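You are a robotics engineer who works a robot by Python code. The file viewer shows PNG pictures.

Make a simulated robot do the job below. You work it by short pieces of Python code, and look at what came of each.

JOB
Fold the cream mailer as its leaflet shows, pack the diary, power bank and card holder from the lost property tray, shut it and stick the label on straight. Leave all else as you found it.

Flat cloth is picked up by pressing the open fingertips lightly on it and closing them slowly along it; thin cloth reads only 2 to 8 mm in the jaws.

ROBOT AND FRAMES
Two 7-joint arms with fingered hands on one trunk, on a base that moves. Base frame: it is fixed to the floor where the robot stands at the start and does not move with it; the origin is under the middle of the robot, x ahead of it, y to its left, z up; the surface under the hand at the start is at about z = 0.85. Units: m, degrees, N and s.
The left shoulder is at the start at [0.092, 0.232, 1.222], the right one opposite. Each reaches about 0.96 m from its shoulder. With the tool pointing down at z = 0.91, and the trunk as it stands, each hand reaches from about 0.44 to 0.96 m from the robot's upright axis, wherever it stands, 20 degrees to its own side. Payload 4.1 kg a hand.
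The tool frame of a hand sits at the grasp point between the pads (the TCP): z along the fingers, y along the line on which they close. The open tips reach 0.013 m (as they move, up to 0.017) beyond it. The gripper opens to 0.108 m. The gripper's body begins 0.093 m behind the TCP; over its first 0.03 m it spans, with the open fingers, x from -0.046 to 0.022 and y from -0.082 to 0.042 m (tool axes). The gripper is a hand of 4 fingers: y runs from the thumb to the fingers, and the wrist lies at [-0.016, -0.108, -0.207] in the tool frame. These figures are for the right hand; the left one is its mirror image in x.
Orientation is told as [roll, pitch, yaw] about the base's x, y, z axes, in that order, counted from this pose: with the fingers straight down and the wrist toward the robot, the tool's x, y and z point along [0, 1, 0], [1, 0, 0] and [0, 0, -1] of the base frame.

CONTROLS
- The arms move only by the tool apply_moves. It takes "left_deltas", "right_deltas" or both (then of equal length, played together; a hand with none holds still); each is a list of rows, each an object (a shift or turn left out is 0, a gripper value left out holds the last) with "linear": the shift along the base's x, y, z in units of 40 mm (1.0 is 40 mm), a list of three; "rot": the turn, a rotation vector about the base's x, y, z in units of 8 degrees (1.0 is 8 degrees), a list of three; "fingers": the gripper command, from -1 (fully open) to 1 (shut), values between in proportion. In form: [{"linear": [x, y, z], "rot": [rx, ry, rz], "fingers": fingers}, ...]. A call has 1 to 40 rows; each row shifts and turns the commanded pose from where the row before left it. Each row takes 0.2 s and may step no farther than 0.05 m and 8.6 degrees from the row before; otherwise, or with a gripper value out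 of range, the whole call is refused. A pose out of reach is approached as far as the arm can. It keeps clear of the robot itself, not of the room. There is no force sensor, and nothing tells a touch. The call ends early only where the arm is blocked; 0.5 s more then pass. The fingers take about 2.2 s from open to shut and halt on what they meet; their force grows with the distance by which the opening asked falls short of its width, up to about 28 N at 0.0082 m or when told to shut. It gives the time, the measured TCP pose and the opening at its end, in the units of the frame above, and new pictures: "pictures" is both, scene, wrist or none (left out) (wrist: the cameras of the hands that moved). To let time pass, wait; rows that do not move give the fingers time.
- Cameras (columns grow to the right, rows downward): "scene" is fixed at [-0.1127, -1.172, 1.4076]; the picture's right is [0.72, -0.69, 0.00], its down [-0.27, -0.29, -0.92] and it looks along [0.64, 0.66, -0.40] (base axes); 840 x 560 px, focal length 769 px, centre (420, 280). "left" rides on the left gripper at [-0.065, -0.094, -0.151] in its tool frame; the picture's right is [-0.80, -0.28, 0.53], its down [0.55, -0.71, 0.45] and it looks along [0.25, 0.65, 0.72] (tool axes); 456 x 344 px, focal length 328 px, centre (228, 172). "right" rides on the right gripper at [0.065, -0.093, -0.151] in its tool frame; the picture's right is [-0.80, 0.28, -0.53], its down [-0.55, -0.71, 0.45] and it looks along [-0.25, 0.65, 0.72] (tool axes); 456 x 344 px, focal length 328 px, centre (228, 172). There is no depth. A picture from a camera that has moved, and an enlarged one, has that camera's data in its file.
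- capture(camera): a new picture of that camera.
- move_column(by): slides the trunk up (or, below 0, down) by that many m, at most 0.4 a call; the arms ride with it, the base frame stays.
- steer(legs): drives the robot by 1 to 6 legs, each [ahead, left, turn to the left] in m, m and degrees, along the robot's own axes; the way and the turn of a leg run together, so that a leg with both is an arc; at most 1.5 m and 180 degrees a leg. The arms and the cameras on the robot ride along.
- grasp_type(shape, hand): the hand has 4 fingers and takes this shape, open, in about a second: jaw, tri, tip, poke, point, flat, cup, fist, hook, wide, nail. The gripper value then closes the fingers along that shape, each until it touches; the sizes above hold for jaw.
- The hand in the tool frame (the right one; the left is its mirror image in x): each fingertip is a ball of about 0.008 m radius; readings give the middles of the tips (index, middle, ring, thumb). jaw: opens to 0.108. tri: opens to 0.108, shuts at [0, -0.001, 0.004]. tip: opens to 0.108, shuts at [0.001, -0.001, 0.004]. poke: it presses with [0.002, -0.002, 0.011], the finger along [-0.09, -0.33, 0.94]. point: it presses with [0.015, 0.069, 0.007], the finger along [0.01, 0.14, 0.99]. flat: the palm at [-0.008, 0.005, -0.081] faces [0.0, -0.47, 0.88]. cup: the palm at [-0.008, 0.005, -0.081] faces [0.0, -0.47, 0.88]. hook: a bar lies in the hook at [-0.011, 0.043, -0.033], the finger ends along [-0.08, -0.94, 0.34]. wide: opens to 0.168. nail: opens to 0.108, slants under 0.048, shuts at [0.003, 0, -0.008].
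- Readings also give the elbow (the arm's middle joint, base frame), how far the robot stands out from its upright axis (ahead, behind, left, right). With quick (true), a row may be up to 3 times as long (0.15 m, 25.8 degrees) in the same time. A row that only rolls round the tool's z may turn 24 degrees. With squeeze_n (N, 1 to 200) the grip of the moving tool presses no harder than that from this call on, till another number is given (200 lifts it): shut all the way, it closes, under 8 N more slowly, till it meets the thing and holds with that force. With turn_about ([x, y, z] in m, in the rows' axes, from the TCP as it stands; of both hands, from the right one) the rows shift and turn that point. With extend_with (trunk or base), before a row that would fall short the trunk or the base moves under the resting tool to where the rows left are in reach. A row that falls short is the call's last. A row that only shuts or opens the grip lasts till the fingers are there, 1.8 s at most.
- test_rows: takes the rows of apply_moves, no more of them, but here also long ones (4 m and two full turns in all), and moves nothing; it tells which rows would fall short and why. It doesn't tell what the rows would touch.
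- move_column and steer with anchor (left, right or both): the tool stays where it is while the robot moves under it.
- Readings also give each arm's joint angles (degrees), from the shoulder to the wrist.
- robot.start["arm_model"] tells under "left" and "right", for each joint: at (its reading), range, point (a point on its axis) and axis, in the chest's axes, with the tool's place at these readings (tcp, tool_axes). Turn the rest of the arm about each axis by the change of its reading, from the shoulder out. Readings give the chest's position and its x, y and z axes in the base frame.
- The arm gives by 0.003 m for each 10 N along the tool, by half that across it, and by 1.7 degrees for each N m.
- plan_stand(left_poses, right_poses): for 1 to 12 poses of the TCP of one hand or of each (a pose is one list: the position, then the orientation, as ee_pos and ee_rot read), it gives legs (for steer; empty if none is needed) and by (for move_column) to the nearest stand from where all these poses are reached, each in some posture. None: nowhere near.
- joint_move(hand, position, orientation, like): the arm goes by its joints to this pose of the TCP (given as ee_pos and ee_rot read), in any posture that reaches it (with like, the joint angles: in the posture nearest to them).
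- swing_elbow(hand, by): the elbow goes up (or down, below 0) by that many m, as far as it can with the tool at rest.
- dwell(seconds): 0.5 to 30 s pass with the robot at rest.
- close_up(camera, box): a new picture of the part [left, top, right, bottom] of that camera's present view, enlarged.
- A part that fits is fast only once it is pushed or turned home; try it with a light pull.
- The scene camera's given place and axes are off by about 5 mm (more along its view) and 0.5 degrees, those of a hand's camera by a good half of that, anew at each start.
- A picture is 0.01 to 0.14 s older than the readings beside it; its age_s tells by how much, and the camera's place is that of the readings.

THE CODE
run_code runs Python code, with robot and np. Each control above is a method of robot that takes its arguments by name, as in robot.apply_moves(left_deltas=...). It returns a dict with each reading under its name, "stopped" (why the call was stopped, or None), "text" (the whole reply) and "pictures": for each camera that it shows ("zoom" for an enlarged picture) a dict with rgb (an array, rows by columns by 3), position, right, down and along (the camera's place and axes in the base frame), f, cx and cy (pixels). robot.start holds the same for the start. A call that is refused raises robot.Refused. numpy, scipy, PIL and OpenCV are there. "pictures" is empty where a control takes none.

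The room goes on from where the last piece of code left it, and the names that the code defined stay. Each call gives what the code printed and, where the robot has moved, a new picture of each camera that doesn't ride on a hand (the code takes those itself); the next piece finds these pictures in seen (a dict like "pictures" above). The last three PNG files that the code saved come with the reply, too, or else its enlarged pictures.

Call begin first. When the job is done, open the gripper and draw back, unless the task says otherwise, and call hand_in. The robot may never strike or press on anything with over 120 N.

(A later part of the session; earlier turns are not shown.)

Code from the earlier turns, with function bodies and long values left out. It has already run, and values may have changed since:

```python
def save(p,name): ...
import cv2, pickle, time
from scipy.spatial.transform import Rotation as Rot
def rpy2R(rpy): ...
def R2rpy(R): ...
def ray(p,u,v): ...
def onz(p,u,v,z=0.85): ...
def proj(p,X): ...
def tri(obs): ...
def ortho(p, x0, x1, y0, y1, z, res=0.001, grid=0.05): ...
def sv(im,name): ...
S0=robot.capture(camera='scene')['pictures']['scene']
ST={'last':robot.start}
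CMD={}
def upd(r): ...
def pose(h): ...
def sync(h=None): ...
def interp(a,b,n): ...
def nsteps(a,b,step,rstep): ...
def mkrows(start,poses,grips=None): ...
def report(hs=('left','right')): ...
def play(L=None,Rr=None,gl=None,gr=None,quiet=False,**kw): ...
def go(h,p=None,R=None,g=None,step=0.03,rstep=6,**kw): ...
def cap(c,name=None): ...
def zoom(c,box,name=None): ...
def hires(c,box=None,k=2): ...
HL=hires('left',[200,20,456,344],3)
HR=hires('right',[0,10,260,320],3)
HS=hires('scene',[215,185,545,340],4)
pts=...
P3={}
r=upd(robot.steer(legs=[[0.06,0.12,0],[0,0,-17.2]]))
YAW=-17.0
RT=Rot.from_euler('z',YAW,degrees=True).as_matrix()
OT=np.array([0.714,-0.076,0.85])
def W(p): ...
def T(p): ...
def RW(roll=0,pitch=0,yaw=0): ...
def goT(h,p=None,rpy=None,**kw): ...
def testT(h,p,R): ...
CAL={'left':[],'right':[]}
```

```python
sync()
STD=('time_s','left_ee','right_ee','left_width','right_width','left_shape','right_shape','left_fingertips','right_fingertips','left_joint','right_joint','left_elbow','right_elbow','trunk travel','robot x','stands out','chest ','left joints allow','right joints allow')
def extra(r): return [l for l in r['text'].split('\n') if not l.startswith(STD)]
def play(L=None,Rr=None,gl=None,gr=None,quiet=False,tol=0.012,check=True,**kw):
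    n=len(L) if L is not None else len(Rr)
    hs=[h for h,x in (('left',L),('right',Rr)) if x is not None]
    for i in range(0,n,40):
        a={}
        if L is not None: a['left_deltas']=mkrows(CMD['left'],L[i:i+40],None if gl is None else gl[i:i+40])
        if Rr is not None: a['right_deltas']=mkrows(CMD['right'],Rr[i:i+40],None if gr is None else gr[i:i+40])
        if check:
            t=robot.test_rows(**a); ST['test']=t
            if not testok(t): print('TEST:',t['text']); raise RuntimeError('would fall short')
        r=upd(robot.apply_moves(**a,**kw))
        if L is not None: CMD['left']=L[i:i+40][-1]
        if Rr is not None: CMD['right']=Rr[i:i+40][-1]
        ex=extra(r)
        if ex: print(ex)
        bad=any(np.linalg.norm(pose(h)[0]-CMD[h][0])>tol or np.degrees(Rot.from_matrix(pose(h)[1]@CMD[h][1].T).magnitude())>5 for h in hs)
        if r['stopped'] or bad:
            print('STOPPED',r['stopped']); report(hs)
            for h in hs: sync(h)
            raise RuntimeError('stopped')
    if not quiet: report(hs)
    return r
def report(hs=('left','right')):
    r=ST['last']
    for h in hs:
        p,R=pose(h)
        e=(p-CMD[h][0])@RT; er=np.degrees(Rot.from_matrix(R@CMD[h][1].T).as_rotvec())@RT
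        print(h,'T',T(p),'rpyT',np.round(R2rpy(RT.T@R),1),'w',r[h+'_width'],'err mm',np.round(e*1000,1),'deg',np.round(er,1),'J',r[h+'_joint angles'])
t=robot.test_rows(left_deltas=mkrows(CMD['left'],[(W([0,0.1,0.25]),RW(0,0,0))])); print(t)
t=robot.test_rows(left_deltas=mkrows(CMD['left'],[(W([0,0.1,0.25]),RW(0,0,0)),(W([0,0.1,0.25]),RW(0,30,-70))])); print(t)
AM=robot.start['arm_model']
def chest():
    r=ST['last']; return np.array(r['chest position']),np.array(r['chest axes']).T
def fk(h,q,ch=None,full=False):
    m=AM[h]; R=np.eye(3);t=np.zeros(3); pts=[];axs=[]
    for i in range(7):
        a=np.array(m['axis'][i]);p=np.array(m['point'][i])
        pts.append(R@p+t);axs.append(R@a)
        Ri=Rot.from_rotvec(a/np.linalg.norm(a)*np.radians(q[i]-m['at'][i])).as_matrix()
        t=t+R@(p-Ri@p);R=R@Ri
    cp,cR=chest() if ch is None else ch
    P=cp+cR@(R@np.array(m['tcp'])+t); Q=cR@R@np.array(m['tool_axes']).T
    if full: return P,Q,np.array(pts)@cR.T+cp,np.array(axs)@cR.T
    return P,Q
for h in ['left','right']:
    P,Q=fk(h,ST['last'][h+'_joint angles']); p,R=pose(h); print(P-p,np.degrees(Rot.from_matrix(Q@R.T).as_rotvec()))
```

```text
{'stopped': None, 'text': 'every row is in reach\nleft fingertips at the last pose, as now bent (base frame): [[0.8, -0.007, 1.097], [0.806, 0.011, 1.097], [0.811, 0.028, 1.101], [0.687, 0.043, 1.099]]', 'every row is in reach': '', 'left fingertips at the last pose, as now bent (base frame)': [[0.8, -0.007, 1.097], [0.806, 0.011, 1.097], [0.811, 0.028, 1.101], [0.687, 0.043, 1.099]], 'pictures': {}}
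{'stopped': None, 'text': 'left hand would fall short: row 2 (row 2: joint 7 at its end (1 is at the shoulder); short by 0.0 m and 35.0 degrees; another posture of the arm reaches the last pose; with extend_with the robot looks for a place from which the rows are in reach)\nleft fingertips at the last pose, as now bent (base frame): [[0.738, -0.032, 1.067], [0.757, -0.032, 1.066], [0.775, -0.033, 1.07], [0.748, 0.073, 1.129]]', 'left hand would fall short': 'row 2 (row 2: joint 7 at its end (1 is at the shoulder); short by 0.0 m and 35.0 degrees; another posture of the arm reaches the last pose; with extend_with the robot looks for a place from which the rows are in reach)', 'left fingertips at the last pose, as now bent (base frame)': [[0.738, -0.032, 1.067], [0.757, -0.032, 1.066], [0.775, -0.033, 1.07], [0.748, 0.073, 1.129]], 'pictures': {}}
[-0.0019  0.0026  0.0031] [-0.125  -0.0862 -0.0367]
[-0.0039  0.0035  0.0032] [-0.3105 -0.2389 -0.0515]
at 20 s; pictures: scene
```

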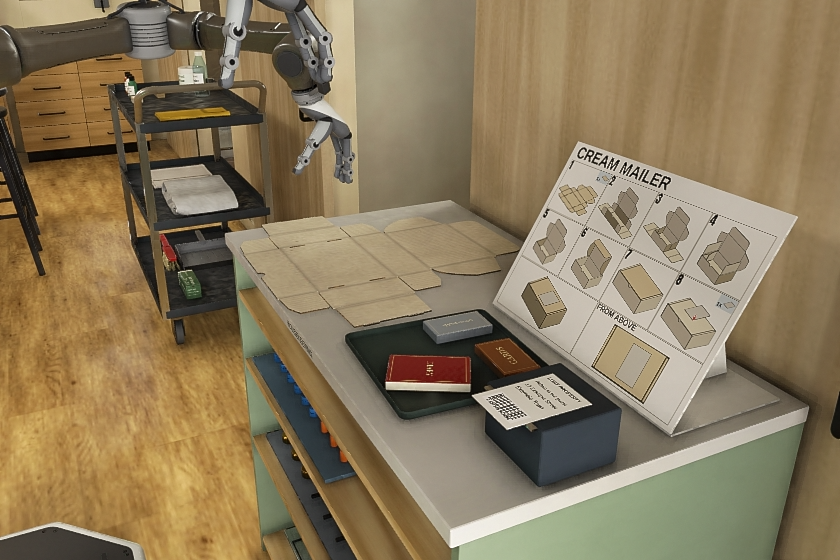

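```python
def testok(t): return t['text'].startswith('every row is in reach')
for p,rpy in [([-0.05,0.12,0.30],[0,15,-15]),([-0.15,-0.05,0.28],[0,10,30])]:
    if p[1]<0: goT('right',[-0.2,-0.42,0.35],[0,0,0],step=0.04)
    goT('left',p,rpy,step=0.04,rstep=8)
    robot.dwell(seconds=0.5)
    v=hires('left',[170,0,456,344],2); CAL['left'].append(v)
goT('left',[-0.15,0.35,0.3],[0,0,0],step=0.04,rstep=8)
for p,rpy in [([-0.10,-0.15,0.27],[0,5,0]),([-0.03,-0.15,0.25],[0,15,30]),([-0.12,-0.02,0.22],[0,10,-25]),([0.03,-0.12,0.25],[0,25,0]),([-0.02,-0.18,0.27],[0,20,55])]:
    try: goT('right',p,rpy,step=0.04,rstep=8)
    except RuntimeError: continue
    robot.dwell(seconds=0.5)
    v=hires('right',[0,0,286,344],2); CAL['right'].append(v)
sv(np.hstack([cv2.resize(v['rgb'],None,fx=0.5,fy=0.5) for v in CAL['right']]),'c.png')
```

```text
left T [-0.0497  0.1204  0.3013] rpyT [  0.   15.  -14.8] w 0.1078 err mm [0.3 0.4 1.3] deg [ 0.  -0.   0.2] J [95.4, 56.2, -69.7, 85.4, -89.0, 82.9, -143.9]
right T [-0.1998 -0.423   0.3503] rpyT [ 0.1  0.1 -0.1] w 0.1077 err mm [ 0.2 -3.   0.3] deg [ 0.1  0.1 -0.1] J [12.7, 97.7, 19.4, 132.4, 89.9, -82.5, 48.6]
left T [-0.1478 -0.0495  0.28  ] rpyT [ 0.1 10.  30.6] w 0.1078 err mm [2.2 0.5 0. ] deg [0.1 0.  0.6] J [108.3, 33.0, -76.0, 92.4, -93.6, 100.5, -69.5]
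left T [-0.1493  0.3504  0.3011] rpyT [ 0.1 -0.1  0.1] w 0.1078 err mm [0.7 0.4 1.1] deg [ 0.1 -0.1  0.1] J [88.7, 99.6, -71.3, 114.8, -91.5, 66.4, -139.9]
right T [-0.1028 -0.1515  0.2694] rpyT [-0.4  4.5 -0.2] w 0.1077 err mm [-2.8 -1.5 -0.6] deg [-0.4 -0.5 -0.2] J [74.2, 57.7, -50.7, 130.4, 67.2, -100.0, 81.8]
right T [-0.0317 -0.1519  0.2499] rpyT [-0.  14.7 29.9] w 0.1077 err mm [-1.7 -1.9 -0.1] deg [ 0.1 -0.3 -0.1] J [75.3, 52.4, -50.6, 106.9, 79.5, -89.1, 37.3]
right T [-0.1217 -0.0213  0.22  ] rpyT [ -0.4   9.6 -25.2] w 0.1077 err mm [-1.7 -1.3  0. ] deg [-0.5 -0.2 -0.1] J [91.1, 40.1, -71.4, 122.1, 75.3, -104.4, 122.8]
right T [ 0.0279 -0.1231  0.2506] rpyT [-0.2 24.8 -0.1] w 0.1077 err mm [-2.1 -3.1  0.6] deg [-0.2 -0.2 -0. ] J [91.0, 43.8, -69.4, 83.8, 87.2, -90.1, 58.4]
right T [-0.0208 -0.1816  0.2702] rpyT [-0.4 20.  55.1] w 0.1077 err mm [-0.8 -1.6  0.2] deg [-0.2 -0.3  0.2] J [85.9, 55.7, -60.6, 96.3, 97.1, -85.1, 4.5]
at 40 s; pictures: scene, c.png
```

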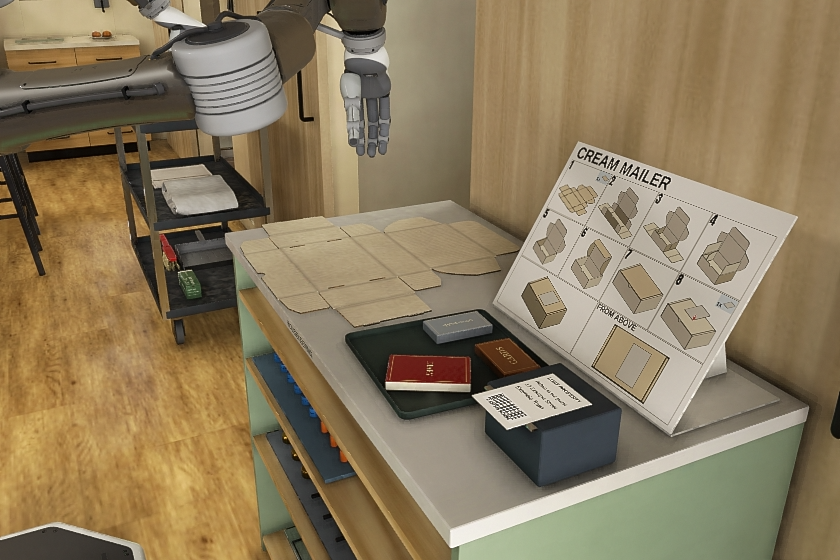

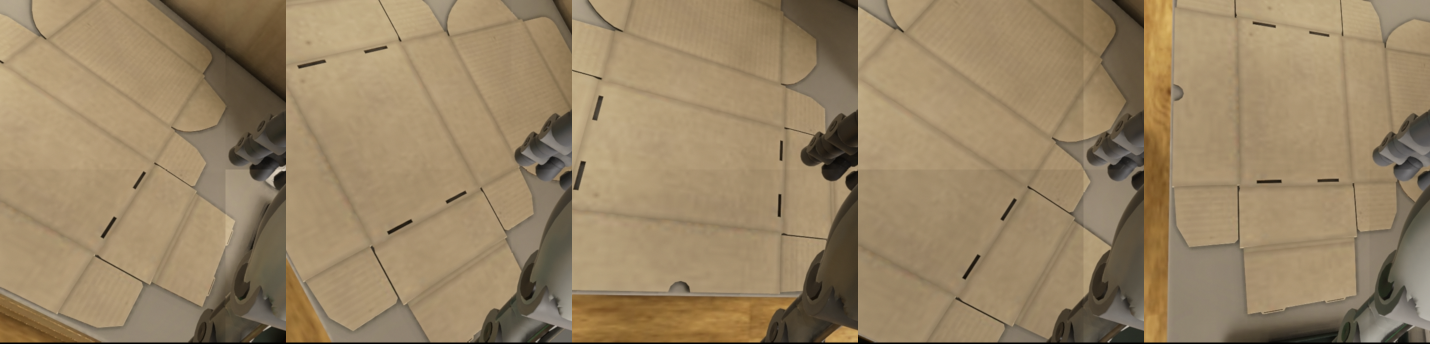

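```python
from scipy.optimize import least_squares
def orthoT(p,u0,u1,v0,v1,w,res=0.001,grid=0.05,mask=False):
    us=u1-res*np.arange(int(round((u1-u0)/res)));vs=v1-res*np.arange(int(round((v1-v0)/res)))
    U,V=np.meshgrid(us,vs,indexing='ij')
    uv=proj(p,W(np.stack([U,V,np.full_like(U,w)],-1))).astype(np.float32)
    im=np.ascontiguousarray(cv2.remap(np.asarray(p['rgb']).astype(np.uint8),uv[...,0]-0.5,uv[...,1]-0.5,cv2.INTER_LINEAR))
    if mask:
        H_,W_=p['rgb'].shape[:2]
        return im,(uv[...,0]>1)&(uv[...,0]<W_-1)&(uv[...,1]>1)&(uv[...,1]<H_-3)
    if grid:
        for x in np.arange(np.ceil(u0/grid)*grid,u1,grid):
            r_=int(round((u1-x)/res)); cv2.line(im,(0,r_),(12,r_),(255,0,0),1); cv2.putText(im,f'{x:.2f}',(14,r_+4),0,0.4,(255,0,0),1)
            for y in np.arange(np.ceil(v0/grid)*grid,v1,grid):
                c=int(round((v1-y)/res)); cv2.drawMarker(im,(c,r_),(0,0,255),cv2.MARKER_CROSS,5,1)
        for y in np.arange(np.ceil(v0/grid)*grid,v1,grid):
            c=int(round((v1-y)/res)); cv2.line(im,(c,0),(c,12),(255,0,0),1); cv2.putText(im,f'{y:.2f}',(c-16,24),0,0.4,(255,0,0),1)
    return im
views=[('left',v) for v in CAL['left']]+[('left',HL)]+[('right',v) for v in CAL['right']]+[('right',HR),('scene',HS)]
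feat=['base_bl','base_br','base_fl','base_fr','hinge_l','hinge_r','lid_fl','lid_fr','dust_r1','dust_r2','dust_l1','slot_lf','slot_lb','slot_rb','slot_rf','out_l_f','out_r_f','out_r_b','out_l_b','ear_br1','ear_fr1']
w0=0.003;res=0.0004
def patch(v,c,half):
    im,m=orthoT(v,c[0]-half,c[0]+half,c[1]-half,c[1]+half,w0,res,mask=True)
    g=cv2.GaussianBlur(cv2.cvtColor(im,cv2.COLOR_RGB2GRAY).astype(np.float32),(0,0),1.5)
    g=np.log(g+20); g=g-cv2.GaussianBlur(g,(0,0),10)
    return g,m
OBS=[]
for k in feat:
    # reference: hand-picked pixel in HL or HR
    pv,u,v_=pts[k][0]; c=T(onz(pv,u,v_,0.85+w0))
    half=0.02 if k.startswith('slot') else 0.014
    tp,m=patch(pv,c,half)
    line=k+': '
    for i,(cn,v) in enumerate(views):
        g,m=patch(v,c,half+0.016)
        s=cv2.matchTemplate(g,tp,cv2.TM_CCOEFF_NORMED); _,mx,_,loc=cv2.minMaxLoc(s)
        if mx<0.75 or not m[loc[1]:loc[1]+tp.shape[0],loc[0]:loc[0]+tp.shape[1]].all(): continue
        x,y=loc
        if x in(0,s.shape[1]-1) or y in (0,s.shape[0]-1): continue
        dx=0.5*(s[y,x-1]-s[y,x+1])/(s[y,x-1]-2*s[y,x]+s[y,x+1]);dy=0.5*(s[y-1,x]-s[y+1,x])/(s[y-1,x]-2*s[y,x]+s[y+1,x])
        q=np.array([c[0]+0.016-(y+dy)*res,c[1]+0.016-(x+dx)*res,w0])
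        OBS.append((k,i,proj(v,W(q)))); line+=f'{i} '
    print(line)
def corr(v,x):
    B=np.array([v['right'],v['down'],v['along']]).T
    Uu,_,Vt=np.linalg.svd(B);B=Uu@Vt
    o=dict(v); o['position']=np.array(v['position'])+B@x[:3]; B2=B@Rot.from_rotvec(x[3:6]).as_matrix()
    o['right'],o['down'],o['along']=B2.T; return o
cams=['left','right','scene']
def resid(x):
    out=[]; cv_=[corr(v,x[6*cams.index(c):6*cams.index(c)+6]) for c,v in views]
    for k,i,uv in OBS:
        X=x[18+3*feat.index(k):21+3*feat.index(k)]
        out+=list((proj(cv_[i],X)-uv)/cv_[i]['f']*np.linalg.norm(X-cv_[i]['position'])/0.0005)
    for j in range(3):
        s=1 if j==2 else 0.6
        out+=list(x[6*j:6*j+3]/(0.005*s))+list(x[6*j+3:6*j+6]/np.radians(0.5*s))
    return np.array(out)
x0=np.concatenate([np.zeros(18)]+[P3[k] for k in feat])
sol=least_squares(resid,x0,loss='soft_l1',x_scale=0.001)
CX={c:sol.x[6*j:6*j+6] for j,c in enumerate(cams)}
for c in cams: print(c,CX[c][:3]*1000,np.degrees(CX[c][3:]))
rr=resid(sol.x)[:-18]*0.5; print('rms mm',np.sqrt((rr**2).mean()),np.abs(rr).max())
for j,k in enumerate(feat): print(k,T(sol.x[18+3*j:21+3*j]))
```

```text
base_bl: 0 1 2 3 4 5 6 7 9 10 12 13 14 
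base_br: 2 5 6 7 8 9 10 11 12 13 14 
base_fl: 0 1 2 3 5 6 7 12 14 
base_fr: 6 8 9 10 11 12 13 14 
hinge_l: 0 3 4 5 6 7 8 9 10 11 12 13 14 
hinge_r: 0 2 5 6 7 8 10 11 13 14 
lid_fl: 0 5 6 7 9 13 14 
lid_fr: 0 5 7 8 11 13 14 
dust_r1: 7 8 10 11 13 14 
dust_r2: 8 10 
dust_l1: 0 4 6 7 13 14 
slot_lf: 0 1 2 3 5 6 7 9 12 14 
slot_lb: 0 1 2 3 4 5 6 7 9 12 14 
slot_rb: 
slot_rf: 2 6 8 9 10 11 12 13 14 
out_l_f: 0 2 5 7 
out_r_f: 8 9 12 13 14 
out_r_b: 5 8 9 11 12 13 14 
out_l_b: 0 1 2 3 4 5 7 
ear_br1: 5 6 8 9 10 11 12 13 14 
ear_fr1: 12 13 14 
left [ 0.0504 -2.9846 -0.3414] [ 0.1938  0.074  -0.1508]
right [-2.988   4.2936  5.0144] [ 0.2376  0.1169 -0.1766]
scene [1.2298 2.7879 8.2776] [ 0.0335 -0.0936 -0.7134]
rms mm 0.6241603586016569 2.8283242501136523
base_bl [0.0769 0.1134 0.0047]
base_br [ 0.077  -0.1164  0.0039]
base_fl [-0.0748  0.1142  0.0036]
base_fr [-0.0752 -0.1161  0.0029]
hinge_l [0.1497 0.105  0.0053]
hinge_r [ 0.1506 -0.109   0.0045]
lid_fl [0.2936 0.1025 0.0064]
lid_fr [ 0.2922 -0.1098  0.0061]
dust_r1 [ 0.2627 -0.1733  0.0062]
dust_r2 [ 0.2094 -0.1541  0.0057]
dust_l1 [0.2636 0.1656 0.0066]
slot_lf [-0.0376  0.11    0.004 ]
slot_lb [0.0406 0.1095 0.0046]
slot_rb [ 0.0549 -0.0993 -0.0073]
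slot_rf [-0.0392 -0.1113  0.0038]
out_l_f [-0.0735  0.1888  0.0046]
out_r_f [-0.0752 -0.1918  0.0035]
out_r_b [ 0.0744 -0.1927  0.0049]
out_l_b [0.0761 0.1867 0.006 ]
ear_br1 [ 0.1299 -0.1846  0.0056]
ear_fr1 [-0.129  -0.1848  0.0034]
at 40 s; pictures: none, as the robot has not moved
```

```python
def C(c,v): return corr(v,CX[c])
FP={k:T(sol.x[18+3*j:21+3*j]) for j,k in enumerate(feat)}
FP['slot_rb']=np.array([0.040,-0.1115,0.004]); FP.pop('dust_r2')
FP['notch']=np.array([-0.140,0,0.004]);FP['in_r_f']=np.array([-0.069,-0.268,0.004]);FP['in_r_b']=np.array([0.069,-0.268,0.004]);FP['ear_fl1']=np.array([-0.129,0.182,0.004])
feat=list(FP); w0=0.004
cvs=[C(c,v) for c,v in views]
OBS=[]
for k in feat:
    c=FP[k]; half=0.02 if k.startswith('slot') else 0.012
    # reference: most top-down view containing it
    best=None
    for i,v in enumerate(cvs[:-1]):
        g,m=patch(v,c,half+0.004)
        d=W(c)-v['position']; sc=-d[2]/np.linalg.norm(d)
        uv=proj(v,W(c)); un=(uv[0]-v['cx'])/v['f']*(1 if views[i][0]=='left' else -1)
        if m.all() and un>0.1 and (best is None or sc>best[0]): best=(sc,i)
    if best is None: print('none',k); continue
    tp,m=patch(cvs[best[1]],c,half); line=f'{k} ref {best[1]}: '; mg=0.006
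    for i,v in enumerate(cvs):
        g,m=patch(v,c,half+mg)
        s=cv2.matchTemplate(g,tp,cv2.TM_CCOEFF_NORMED); _,mx,_,loc=cv2.minMaxLoc(s)
        if mx<0.75 or not m[loc[1]:loc[1]+tp.shape[0],loc[0]:loc[0]+tp.shape[1]].all(): continue
        x,y=loc
        if x in(0,s.shape[1]-1) or y in (0,s.shape[0]-1): continue
        dx=0.5*(s[y,x-1]-s[y,x+1])/(s[y,x-1]-2*s[y,x]+s[y,x+1]);dy=0.5*(s[y-1,x]-s[y+1,x])/(s[y-1,x]-2*s[y,x]+s[y+1,x])
        q=np.array([c[0]+mg-(y+dy)*res,c[1]+mg-(x+dx)*res,w0])
        OBS.append((k,i,proj(v,W(q)))); line+=f'{i} '
    print(line)
x0=np.concatenate([np.zeros(18)]+[W(FP[k]) for k in feat])
sol=least_squares(resid,x0,loss='soft_l1',x_scale=0.001)
CX={c:sol.x[6*j:6*j+6] for j,c in enumerate(cams)}
for c in cams: print(c,CX[c][:3]*1000,np.degrees(CX[c][3:]))
rr=resid(sol.x)[:-18].reshape(-1,2)*0.5; print('rms mm',np.sqrt((rr**2).mean()),np.abs(rr).max())
for i in range(len(views)):
    m=[j for j,o in enumerate(OBS) if o[1]==i]; print(i,views[i][0],len(m),rr[m].mean(0),rr[m].std(0))
for j,k in enumerate(feat): print(k,T(sol.x[18+3*j:21+3*j]))
```

```text
base_bl ref 4: 0 1 2 3 4 5 6 7 9 10 12 13 14 
base_br ref 11: 2 5 6 7 8 9 10 11 12 13 14 
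base_fl ref 2: 0 1 2 3 5 6 7 12 14 
base_fr ref 9: 6 8 9 10 11 12 13 14 
hinge_l ref 4: 0 3 4 5 6 7 8 9 10 11 12 13 14 
hinge_r ref 11: 0 2 5 6 7 8 10 11 13 14 
lid_fl ref 7: 0 5 6 7 9 13 14 
lid_fr ref 5: 0 5 7 8 10 11 13 
dust_r1 ref 13: 7 8 10 11 13 14 
dust_l1 ref 13: 0 4 6 7 13 14 
slot_lf ref 2: 0 1 2 3 5 6 7 9 12 14 
slot_lb ref 4: 0 1 2 3 4 5 6 7 9 12 14 
slot_rb ref 11: 2 5 6 8 9 10 11 12 13 14 
slot_rf ref 11: 2 6 8 9 10 11 12 13 14 
out_l_f ref 5: 0 2 5 7 14 
out_r_f ref 12: 8 9 11 12 13 14 
out_r_b ref 13: 5 8 9 11 12 13 14 
none out_l_b
ear_br1 ref 6: 5 6 8 9 10 11 12 13 14 
ear_fr1 ref 12: 8 12 13 14 
notch ref 7: 6 7 10 12 
in_r_f ref 12: 12 13 14 
in_r_b ref 13: 8 12 13 
ear_fl1 ref 7: 7 14 
left [ 0.2137 -3.0464 -0.6537] [ 0.1877  0.0628 -0.1714]
right [-2.8842  4.6054  4.5664] [ 0.2504  0.1348 -0.1682]
scene [1.1004 3.6553 8.4014] [ 0.0642 -0.0843 -0.7075]
rms mm 0.6132529165803909 2.695621578540484
0 left 10 [-0.4836 -0.1251] [0.4234 0.2828]
1 left 4 [-0.0747 -0.4159] [0.1075 0.1142]
2 left 9 [-0.4104 -1.486 ] [0.1376 0.4198]
3 left 5 [0.9095 0.9644] [0.3259 0.2202]
4 left 4 [-0.0979 -0.2931] [0.088 0.613]
5 left 13 [-0.0131  1.5074] [0.1862 0.7184]
6 left 14 [0.9786 0.2657] [0.589  0.1423]
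7 left 14 [-0.1106 -0.4525] [0.0984 0.2583]
8 right 13 [-0.2308  0.5989] [0.1013 0.3362]
9 right 12 [ 0.2293 -0.1613] [0.1835 0.2842]
10 right 11 [0.1849 0.5169] [0.3997 0.2471]
11 right 11 [-0.4114 -0.0009] [0.3527 0.284 ]
12 right 16 [-0.0223 -0.2553] [0.3972 0.1985]
13 right 17 [ 0.1786 -0.1834] [0.3444 0.2385]
14 scene 20 [-0.0126 -0.0002] [0.2589 0.1538]
base_bl [0.0766 0.1131 0.0046]
base_br [ 0.0769 -0.1162  0.0039]
base_fl [-0.0742  0.1131  0.0036]
base_fr [-0.0746 -0.1162  0.0028]
hinge_l [0.1498 0.1047 0.0052]
hinge_r [ 0.1503 -0.1086  0.0045]
lid_fl [0.2921 0.1019 0.0065]
lid_fr [ 0.2897 -0.1085  0.0056]
dust_r1 [ 0.261  -0.1736  0.0062]
dust_l1 [0.2606 0.1633 0.0065]
slot_lf [-0.037   0.1087  0.0041]
slot_lb [0.0402 0.1094 0.0047]
slot_rb [ 0.0395 -0.1114  0.0045]
slot_rf [-0.0398 -0.1112  0.0038]
out_l_f [-0.0743  0.1895  0.0039]
out_r_f [-0.075  -0.192   0.0033]
out_r_b [ 0.0743 -0.193   0.0049]
out_l_b [0.0377 0.1787 0.0474]
ear_br1 [ 0.1287 -0.186   0.0056]
ear_fr1 [-0.129  -0.185   0.0034]
notch [-0.1392 -0.0005  0.0031]
in_r_f [-0.0689 -0.2685  0.0036]
in_r_b [ 0.0681 -0.268   0.0061]
ear_fl1 [-0.1292  0.1821  0.0035]
at 40 s; pictures: none, as the robot has not moved
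```

```python
sv(orthoT(C('right',CAL['right'][4]),-0.18,0.2,-0.30,0.05,0.004,res=0.0004),'o1.png')
sv(orthoT(C('left',HL),-0.18,0.40,-0.2,0.32,0.005,res=0.0006),'o2.png')
sv(orthoT(C('scene',S0),-0.25,0.45,-0.95,0.35,0.0,res=0.0011),'o3.png')
```

```text
at 40 s; pictures: o1.png, o2.png, o3.png
```

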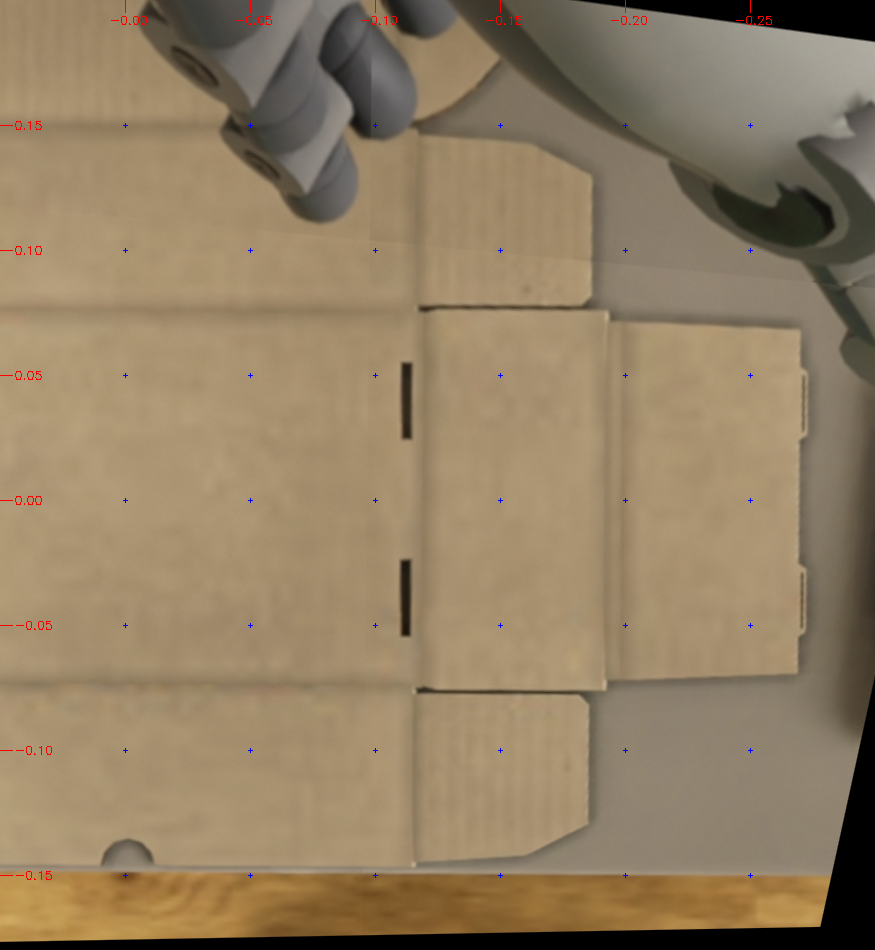

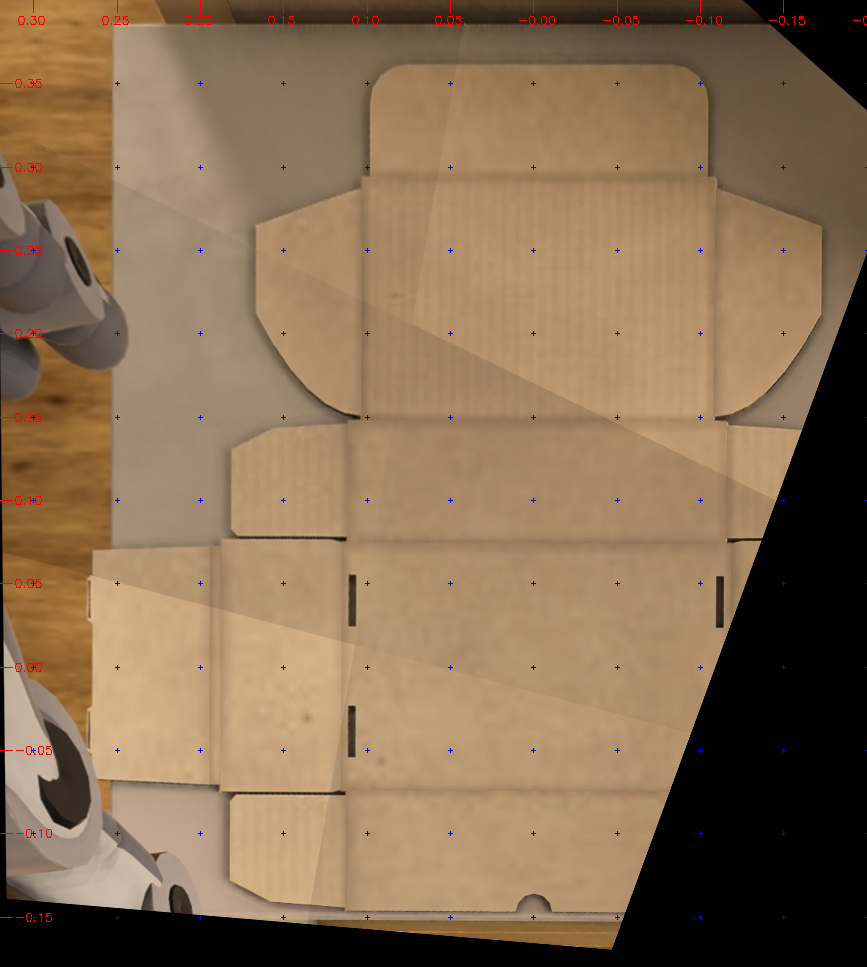

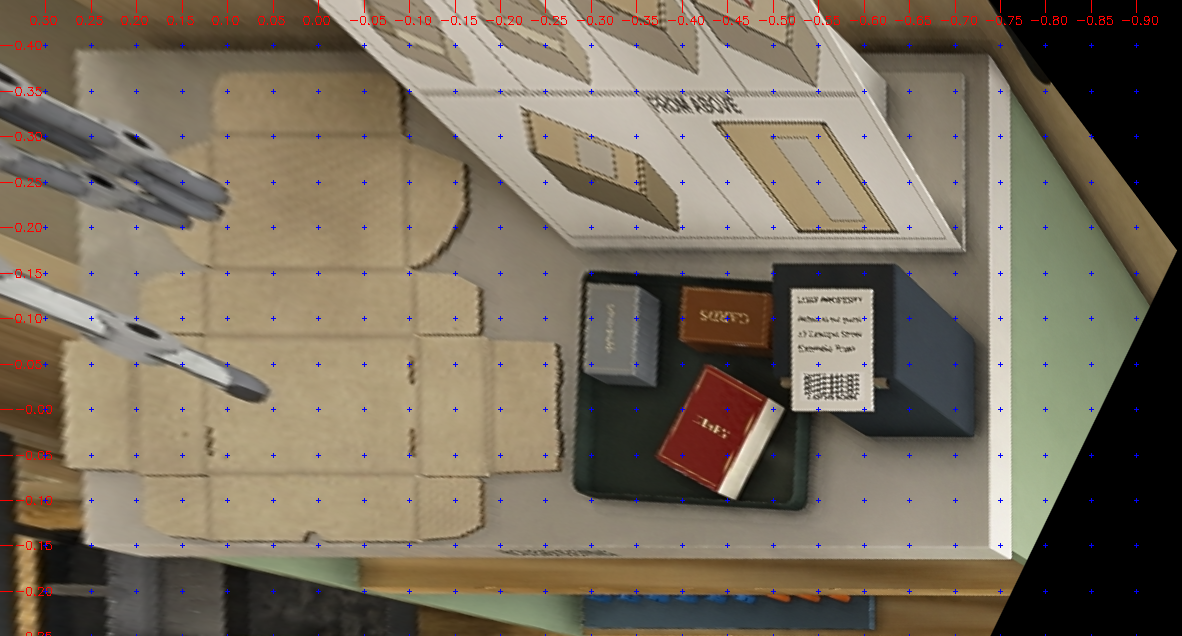

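```python
goT('right',[-0.02,-0.2,0.2],[0,0,-15],step=0.04,rstep=8)
def shape(h,s):
    r=upd(robot.grasp_type(shape=s,hand=h)); return r
def grip(h,g,n=1,**kw):
    P=[CMD[h]]*n
    return play(L=P,gl=[g]*n,check=False,quiet=True,**kw) if h=='left' else play(Rr=P,gr=[g]*n,check=False,quiet=True,**kw)
def handpic(h,lab):
    S=C('scene',S0); c=proj(S,pose(h)[0]+pose(h)[1]@[0,-0.01,-0.06])
    z=zoom('scene',[c[0]-120,c[1]-80,c[0]+120,c[1]+80]); im=np.ascontiguousarray(z['rgb'][:,105:735]).astype(np.uint8)
    im=cv2.resize(im,None,fx=0.62,fy=0.62,interpolation=cv2.INTER_AREA)
    cv2.putText(im,lab,(5,20),0,0.7,(255,0,0),2); return im
ims=[]
for s,gs in [('jaw',[-1,0.3,1]),('tip',[0,1]),('nail',[0.3,1]),('poke',[-1]),('point',[-1]),('flat',[-1]),('hook',[-1]),('tri',[1])]:
    shape('right',s)
    for g in gs:
        if g!=-1: grip('right',g,3)
        ims.append(handpic('right',f'{s} {g}')); print(s,g,ST['last']['right_width'],ST['last']['right_fingertips'])
sv(np.vstack([np.hstack(ims[0:3]),np.hstack(ims[3:6])]),'h1.png');sv(np.vstack([np.hstack(ims[6:9]),np.hstack(ims[9:12])]),'h2.png')
```

```text
right T [-0.0223 -0.201   0.2004] rpyT [ -0.1  -0.4 -15.2] w 0.1077 err mm [-2.3 -1.   0.4] deg [-0.2 -0.4 -0.2] J [76.7, 60.8, -70.0, 120.5, 54.0, -88.3, 91.7]
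jaw -1 0.1077 [[0.0087, 0.0617, 0.0036], [-0.0107, 0.0614, 0.0036], [-0.0281, 0.0618, 0.0006], [-0.0068, -0.0612, 0.0018]]
jaw 0.3 0.0374 [[0.0089, 0.0269, 0.0037], [-0.0108, 0.0265, 0.004], [-0.0272, 0.0266, -0.0003], [-0.0024, -0.0268, 0.0026]]
jaw 1 0.0 [[0.0091, 0.0068, 0.0052], [-0.0107, -0.0053, 0.0002], [-0.0278, 0.004, 0.0004], [0.0036, 0.0002, 0.0005]]
tip 0 0.0542 [[-0.0008, 0.0346, 0.0037], [-0.0091, -0.0041, -0.0516], [-0.0258, -0.007, -0.0597], [-0.0033, -0.0352, 0.0037]]
tip 1 0.0 [[0.002, 0.0031, 0.0031], [-0.0094, -0.0038, -0.054], [-0.0276, -0.0071, -0.0628], [0.0014, -0.0071, 0.0026]]
nail 0.3 0.0375 [[0.0016, 0.0258, -0.0081], [-0.0099, -0.0039, -0.0504], [-0.027, -0.0088, -0.0593], [-0.0012, -0.0268, -0.0094]]
nail 1 0.0 [[0.0037, 0.0041, -0.0075], [-0.0102, -0.0031, -0.0562], [-0.0271, -0.0067, -0.0644], [0.0021, -0.0048, -0.01]]
poke -1 0.0 [[0.0024, 0.007, 0.0056], [-0.0096, -0.0044, -0.0448], [-0.0273, -0.0076, -0.0551], [0.0073, 0.0009, -0.0426]]
point -1 0.0 [[0.0148, 0.0681, 0.0014], [-0.0109, -0.0086, -0.056], [-0.0268, -0.0106, -0.0622], [0.0111, 0.0358, -0.0283]]
flat -1 0.0 [[0.012, 0.098, -0.0191], [-0.0111, 0.1099, -0.0169], [-0.035, 0.1, -0.0212], [0.0132, 0.0516, -0.0293]]
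hook -1 0.04 [[0.0099, 0.0533, -0.012], [-0.0107, 0.045, -0.0092], [-0.0313, 0.0373, -0.0158], [0.0126, 0.0484, -0.0238]]
tri 1 0.0053 [[0.0101, 0.0033, 0.0041], [-0.0098, 0.0031, 0.0044], [-0.0264, -0.0076, -0.0592], [-0.0006, -0.0191, 0.0026]]
at 72 s; pictures: scene, h1.png, h2.png
```

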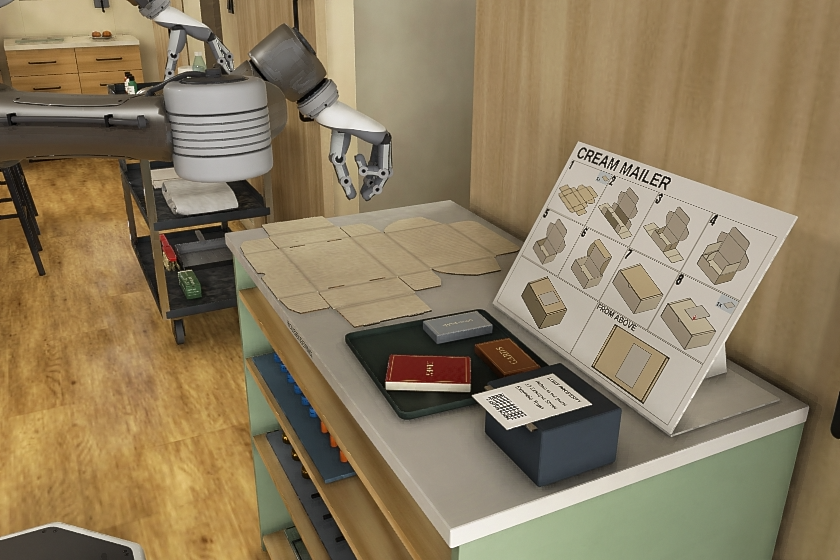

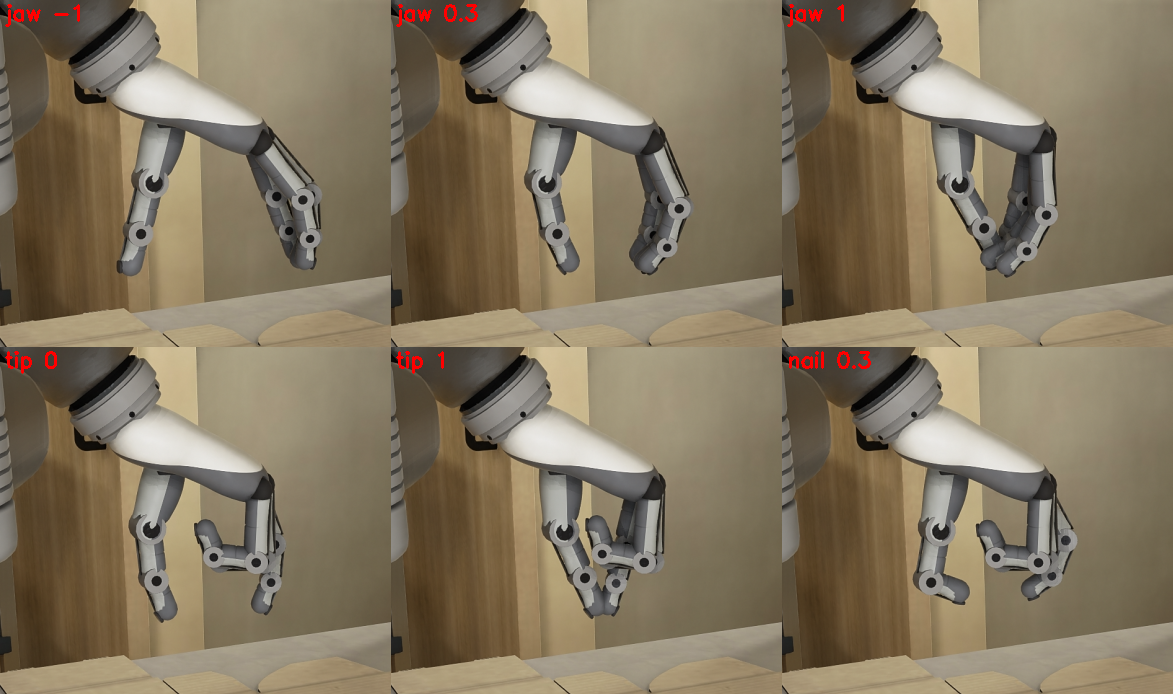

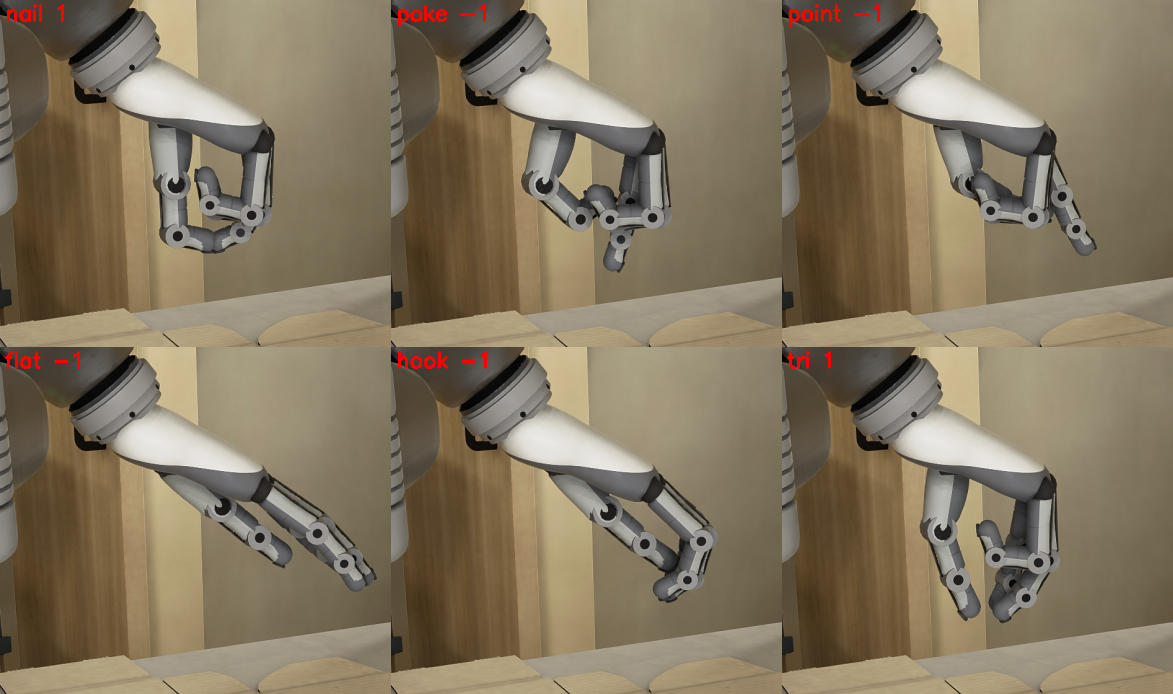

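```python
shape('right','jaw')
goT('right',[-0.15,-0.3,0.25],[0,0,0],step=0.04,rstep=8)
LIM=np.array(AM['left']['range'])
def ik(h,p,R,q0,ch=None,wm=0.02,it=80):
    q=np.array(q0,float); mid=LIM.mean(1); hr=(LIM[:,1]-LIM[:,0])/2
    for _ in range(it):
        P,Q,pt,ax=fk(h,q,ch,True)
        e=np.concatenate([p-P,0.3*Rot.from_matrix(R@Q.T).as_rotvec()])
        J=np.vstack([np.cross(ax,P-pt).T,0.3*ax.T])
        Ji=J.T@np.linalg.inv(J@J.T+1e-4*np.eye(6))
        g=-wm*((q-mid)/hr)**5*5
        dq=Ji@e+(np.eye(7)-Ji@J)@g
        m=np.abs(dq).max()
        if m>0.3: dq*=0.3/m
        q=np.clip(q+np.degrees(dq),LIM[:,0],LIM[:,1])
    P,Q=fk(h,q,ch)
    return q,np.linalg.norm(p-P),np.degrees(Rot.from_matrix(R@Q.T).magnitude())
def jm(h,p,R,like=None):
    a=dict(hand=h,position=[float(x) for x in W(p)],orientation=[float(x) for x in R2rpy(R)])
    if like is not None: a['like']=[float(x) for x in like]
    r=upd(robot.joint_move(**a)); CMD[h]=(W(p),R); print(extra(r)); report([h]); 
    if np.linalg.norm(pose(h)[0]-CMD[h][0])>0.008: sync(h)
q,e1,e2=ik('left',W([-0.15,0.3,0.32]),RW(0,0,-20),[80,70,-60,110,70,-80,60]);print(q,e1,e2)
jm('left',[-0.15,0.3,0.32],RW(0,0,-20),q)
```

```text
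right T [-0.1535 -0.3028  0.2502] rpyT [-0.1 -0.5 -0.1] w 0.1045 err mm [-3.5 -2.8  0.2] deg [-0.1 -0.5 -0.1] J [69.6, 91.9, -59.4, 143.0, 65.8, -72.5, 75.0]
[ 72.0946  94.8829 -49.1363 134.4263  88.3641 -66.5855  44.063 ] 1.5230684309771898e-05 0.0018088861752017034
[]
left T [-0.1495  0.2993  0.3187] rpyT [ -0.1  -0.1 -20.1] w 0.1078 err mm [ 0.5 -0.7 -1.3] deg [-0.1 -0.1 -0.1] J [72.2, 96.1, -49.0, 135.0, 89.1, -65.9, 43.8]
at 79 s; pictures: scene
```

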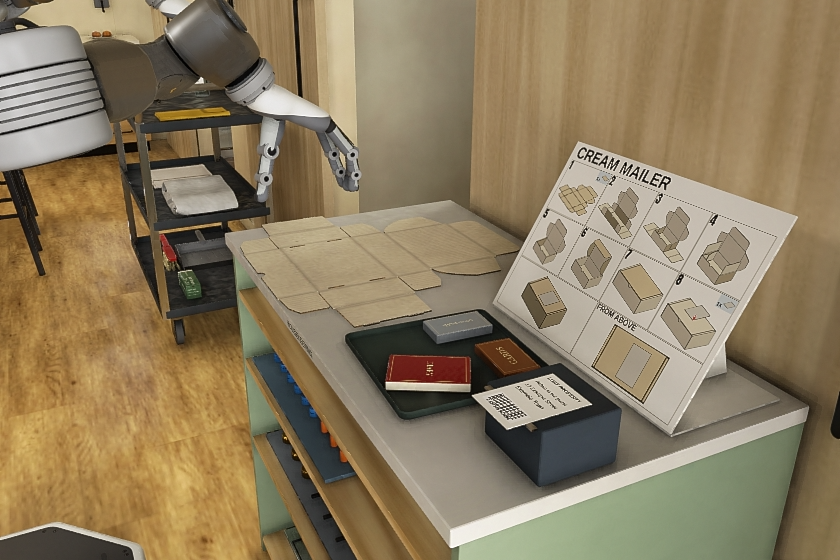

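```python
r=upd(robot.move_column(by=0.14)); sync(); report()
def tips(h):
    p,R=pose(h); return T(np.array(ST['last'][h+'_fingertips'])@R.T+p)
goT('left',[0.04,0.03,0.12],[0,0,-80],step=0.04,rstep=8)
goT('left',[0.04,0.03,0.03])
for w in np.arange(0.022,0.009,-0.002):
    goT('left',[0.04,0.03,w],quiet=True)
    print(round(w,4),T(pose('left')[0]),np.round(R2rpy(RT.T@pose('left')[1]),1),tips('left')[:,2],np.array(ST['last']['left_fingertips'])[:,1:].ravel())
```

```text
left T [-0.1497  0.3007  0.46  ] rpyT [  0.    0.  -20.1] w 0.1078 err mm [0. 0. 0.] deg [0. 0. 0.] J [69.5, 95.5, -45.9, 135.0, 88.8, -66.7, 43.7]
right T [-0.1526 -0.3005  0.3898] rpyT [-0.1 -0.3 -0.1] w 0.1045 err mm [0. 0. 0.] deg [0. 0. 0.] J [70.6, 92.0, -60.6, 143.1, 65.8, -72.2, 75.3]
left T [0.0401 0.0302 0.1202] rpyT [ -0.1  -0.3 -79.9] w 0.1078 err mm [0.1 0.2 0.2] deg [-0.3  0.   0.1] J [65.1, 31.4, -64.2, 72.8, 92.7, -54.4, -36.2]
left T [0.0395 0.029  0.0303] rpyT [ -0.3   0.1 -79.9] w 0.1078 err mm [-0.5 -1.   0.3] deg [0.  0.3 0.1] J [61.0, 24.5, -65.6, 60.3, 93.6, -50.5, -46.2]
0.022 [0.0391 0.0287 0.0224] [ -0.3   0.1 -79.9] [0.0179 0.0181 0.0222 0.0208] [ 0.0616  0.0044  0.0619  0.0041  0.062  -0.0001 -0.0612  0.0017]
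0.02 [0.0398 0.029  0.0197] [ -0.2   0.1 -79.9] [0.0152 0.0155 0.0196 0.0181] [ 0.0616  0.0044  0.0619  0.0041  0.062  -0.0001 -0.0612  0.0017]
0.018 [0.0393 0.0292 0.0189] [ -0.3   0.1 -79.9] [0.0144 0.0146 0.0187 0.0173] [ 0.0616  0.0044  0.0619  0.0041  0.062  -0.0001 -0.0612  0.0017]
0.016 [0.0398 0.0309 0.0158] [ -0.3   0.1 -79.9] [0.0113 0.0115 0.0156 0.0142] [ 0.0616  0.0044  0.0619  0.0041  0.062  -0.0001 -0.0612  0.0017]
0.014 [0.0383 0.0304 0.0164] [  0.1  -0.1 -79.9] [0.0121 0.0124 0.0167 0.0146] [ 0.0616  0.0044  0.0619  0.0041  0.062  -0.0001 -0.0612  0.0017]
0.012 [0.0385 0.03   0.0159] [  0.   -0.4 -80. ] [0.0119 0.012  0.0164 0.0138] [ 0.0616  0.0044  0.0606  0.0043  0.062  -0.0001 -0.0612  0.0017]
0.01 [0.0397 0.0274 0.0145] [  0.2  -0.7 -79.9] [0.0108 0.011  0.0155 0.0121] [ 0.0616  0.0044  0.0606  0.0043  0.062  -0.0001 -0.0612  0.0017]
at 90 s; pictures: scene
```

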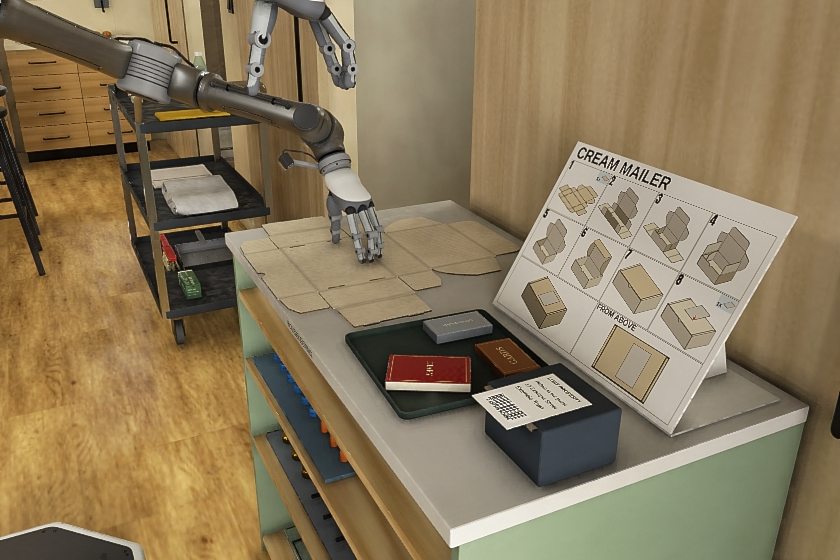

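```python
goT('left',[0.04,0.03,0.011],[0,-0.8,-80])
goT('left',[-0.02,0.03,0.011],step=0.006)
def sc(name='s.png',box=[215,130,560,360]):
    return C('scene',zoom('scene',box,name))
z=sc()
sv(orthoT(z,-0.25,0.40,-0.35,0.32,0.004,res=0.0008),'o.png')
```

```text
left T [0.0392 0.0297 0.0143] rpyT [ -0.1  -1.5 -79.8] w 0.1056 err mm [-0.8 -0.3  3.3] deg [-0.7 -0.   0.2] J [59.5, 23.3, -64.2, 57.6, 94.4, -49.6, -49.9]
left T [-0.0202  0.0292  0.0141] rpyT [  0.1  -1.2 -79.7] w 0.1056 err mm [-0.2 -0.8  3.1] deg [-0.4 -0.2  0.3] J [55.4, 31.9, -69.3, 78.9, 84.8, -44.0, -33.4]
at 93 s; pictures: scene, s.png, o.png
```

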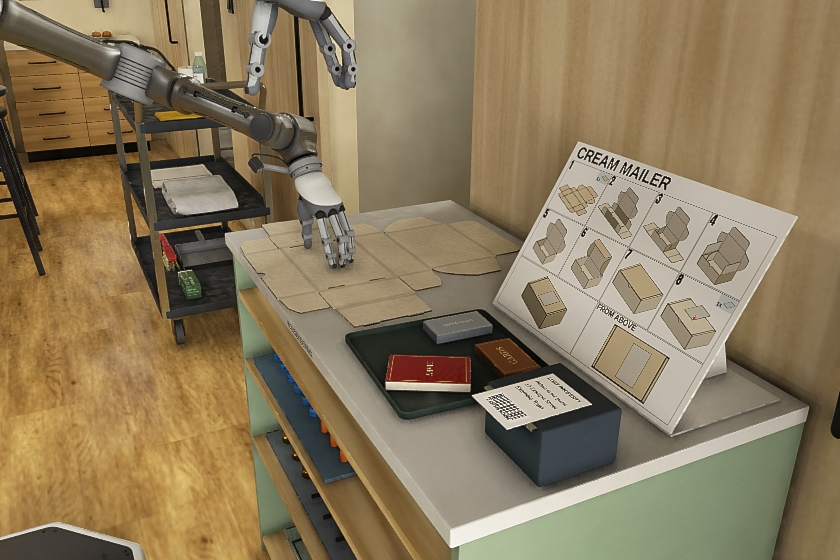

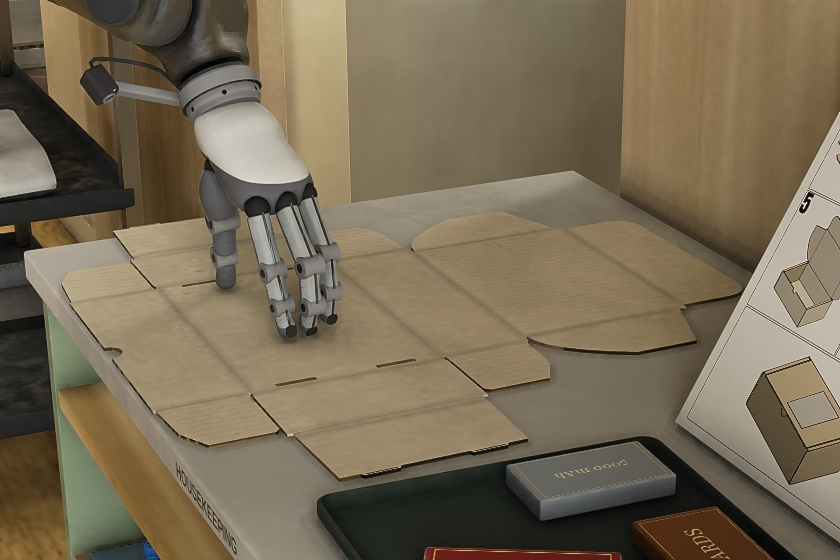

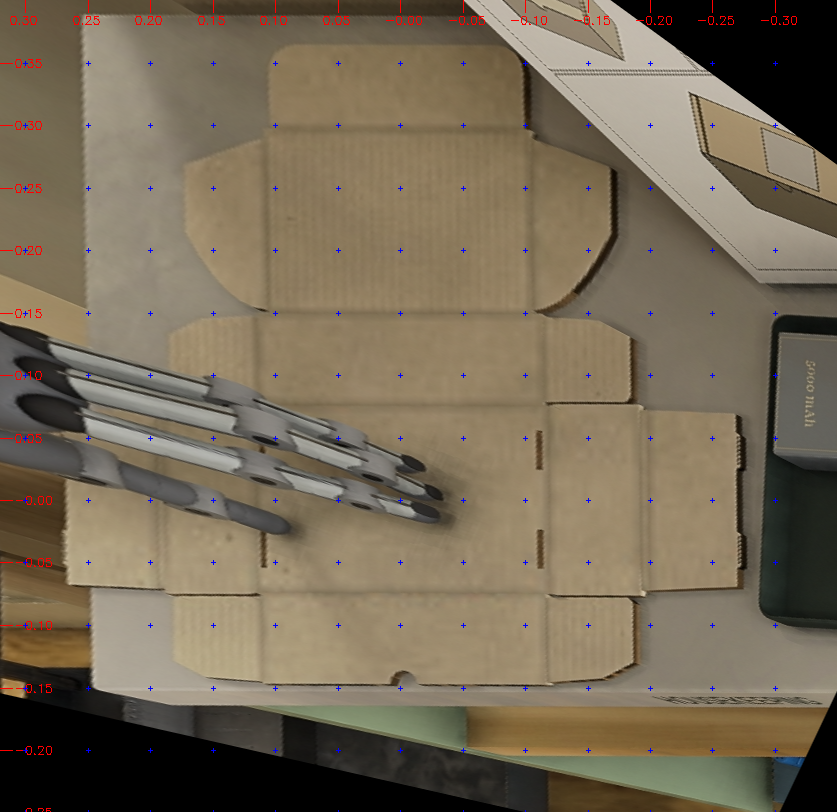

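```python
goT('left',[0.0,0.08,0.07],[0,0,-80])
shape('left','flat'); robot.dwell(seconds=1); upd(robot.dwell(seconds=0.5)); print(ST['last']['left_fingertips'])
def tcp_for(tipT,tool_pt,R): return T(W(tipT)-R@np.array(tool_pt))
FLm=np.array(ST['last']['left_fingertips'][1])
Rl=RW(0,0,-80)
for w in [0.03,0.016,0.013,0.010,0.007,0.004]:
    go('left',W(tcp_for([0.03,-0.01,w],FLm,Rl)),Rl,quiet=True)
    print(round(w,4),(pose('left')[0]-CMD['left'][0])*1000,np.round(R2rpy(RT.T@pose('left')[1]),1),tips('left')[:,2],np.array(ST['last']['left_fingertips'])[:,1:].ravel())
z=sc()
```

```text
left T [-0.0014  0.0799  0.0725] rpyT [  0.    0.  -79.8] w 0.1057 err mm [-1.4 -0.1  2.5] deg [-0.  -0.   0.2] J [58.0, 38.7, -65.6, 82.8, 89.9, -50.2, -35.4]
[[-0.0116, 0.1028, -0.025], [0.0107, 0.1141, -0.021], [0.0351, 0.1054, -0.0257], [-0.0144, 0.0526, -0.03]]
0.03 [-1.4505  1.6807  0.6   ] [  0.    0.  -79.8] [0.0356 0.0306 0.0353 0.0396] [ 0.104  -0.026   0.1141 -0.021   0.1054 -0.0257  0.0526 -0.03  ]
0.016 [-1.0505  1.5807  0.3   ] [ -0.1   0.  -79.8] [0.0213 0.0163 0.0209 0.0253] [ 0.104  -0.026   0.1141 -0.021   0.1054 -0.0257  0.0526 -0.03  ]
0.013 [-1.4505 -0.0193  1.    ] [  0.    0.  -79.8] [0.019  0.014  0.0187 0.023 ] [ 0.104  -0.026   0.1141 -0.021   0.1054 -0.0257  0.0526 -0.03  ]
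0.01 [-1.5505 -0.1193 -0.3   ] [  0.    0.  -79.8] [0.0147 0.0097 0.0144 0.0187] [ 0.104  -0.026   0.1141 -0.021   0.1054 -0.0257  0.0526 -0.03  ]
0.007 [-1.3505 -0.1193  0.6   ] [  0.   -0.4 -79.8] [0.0133 0.0099 0.013  0.017 ] [ 0.104  -0.026   0.1152 -0.0225  0.1054 -0.0257  0.0526 -0.03  ]
0.004 [ 0.2495 -1.4193  3.8   ] [  0.1  -0.9 -79.8] [0.0144 0.0099 0.0142 0.0176] [ 0.104  -0.026   0.1153 -0.0213  0.1054 -0.0257  0.0526 -0.03  ]
at 101 s; pictures: scene, s.png
```

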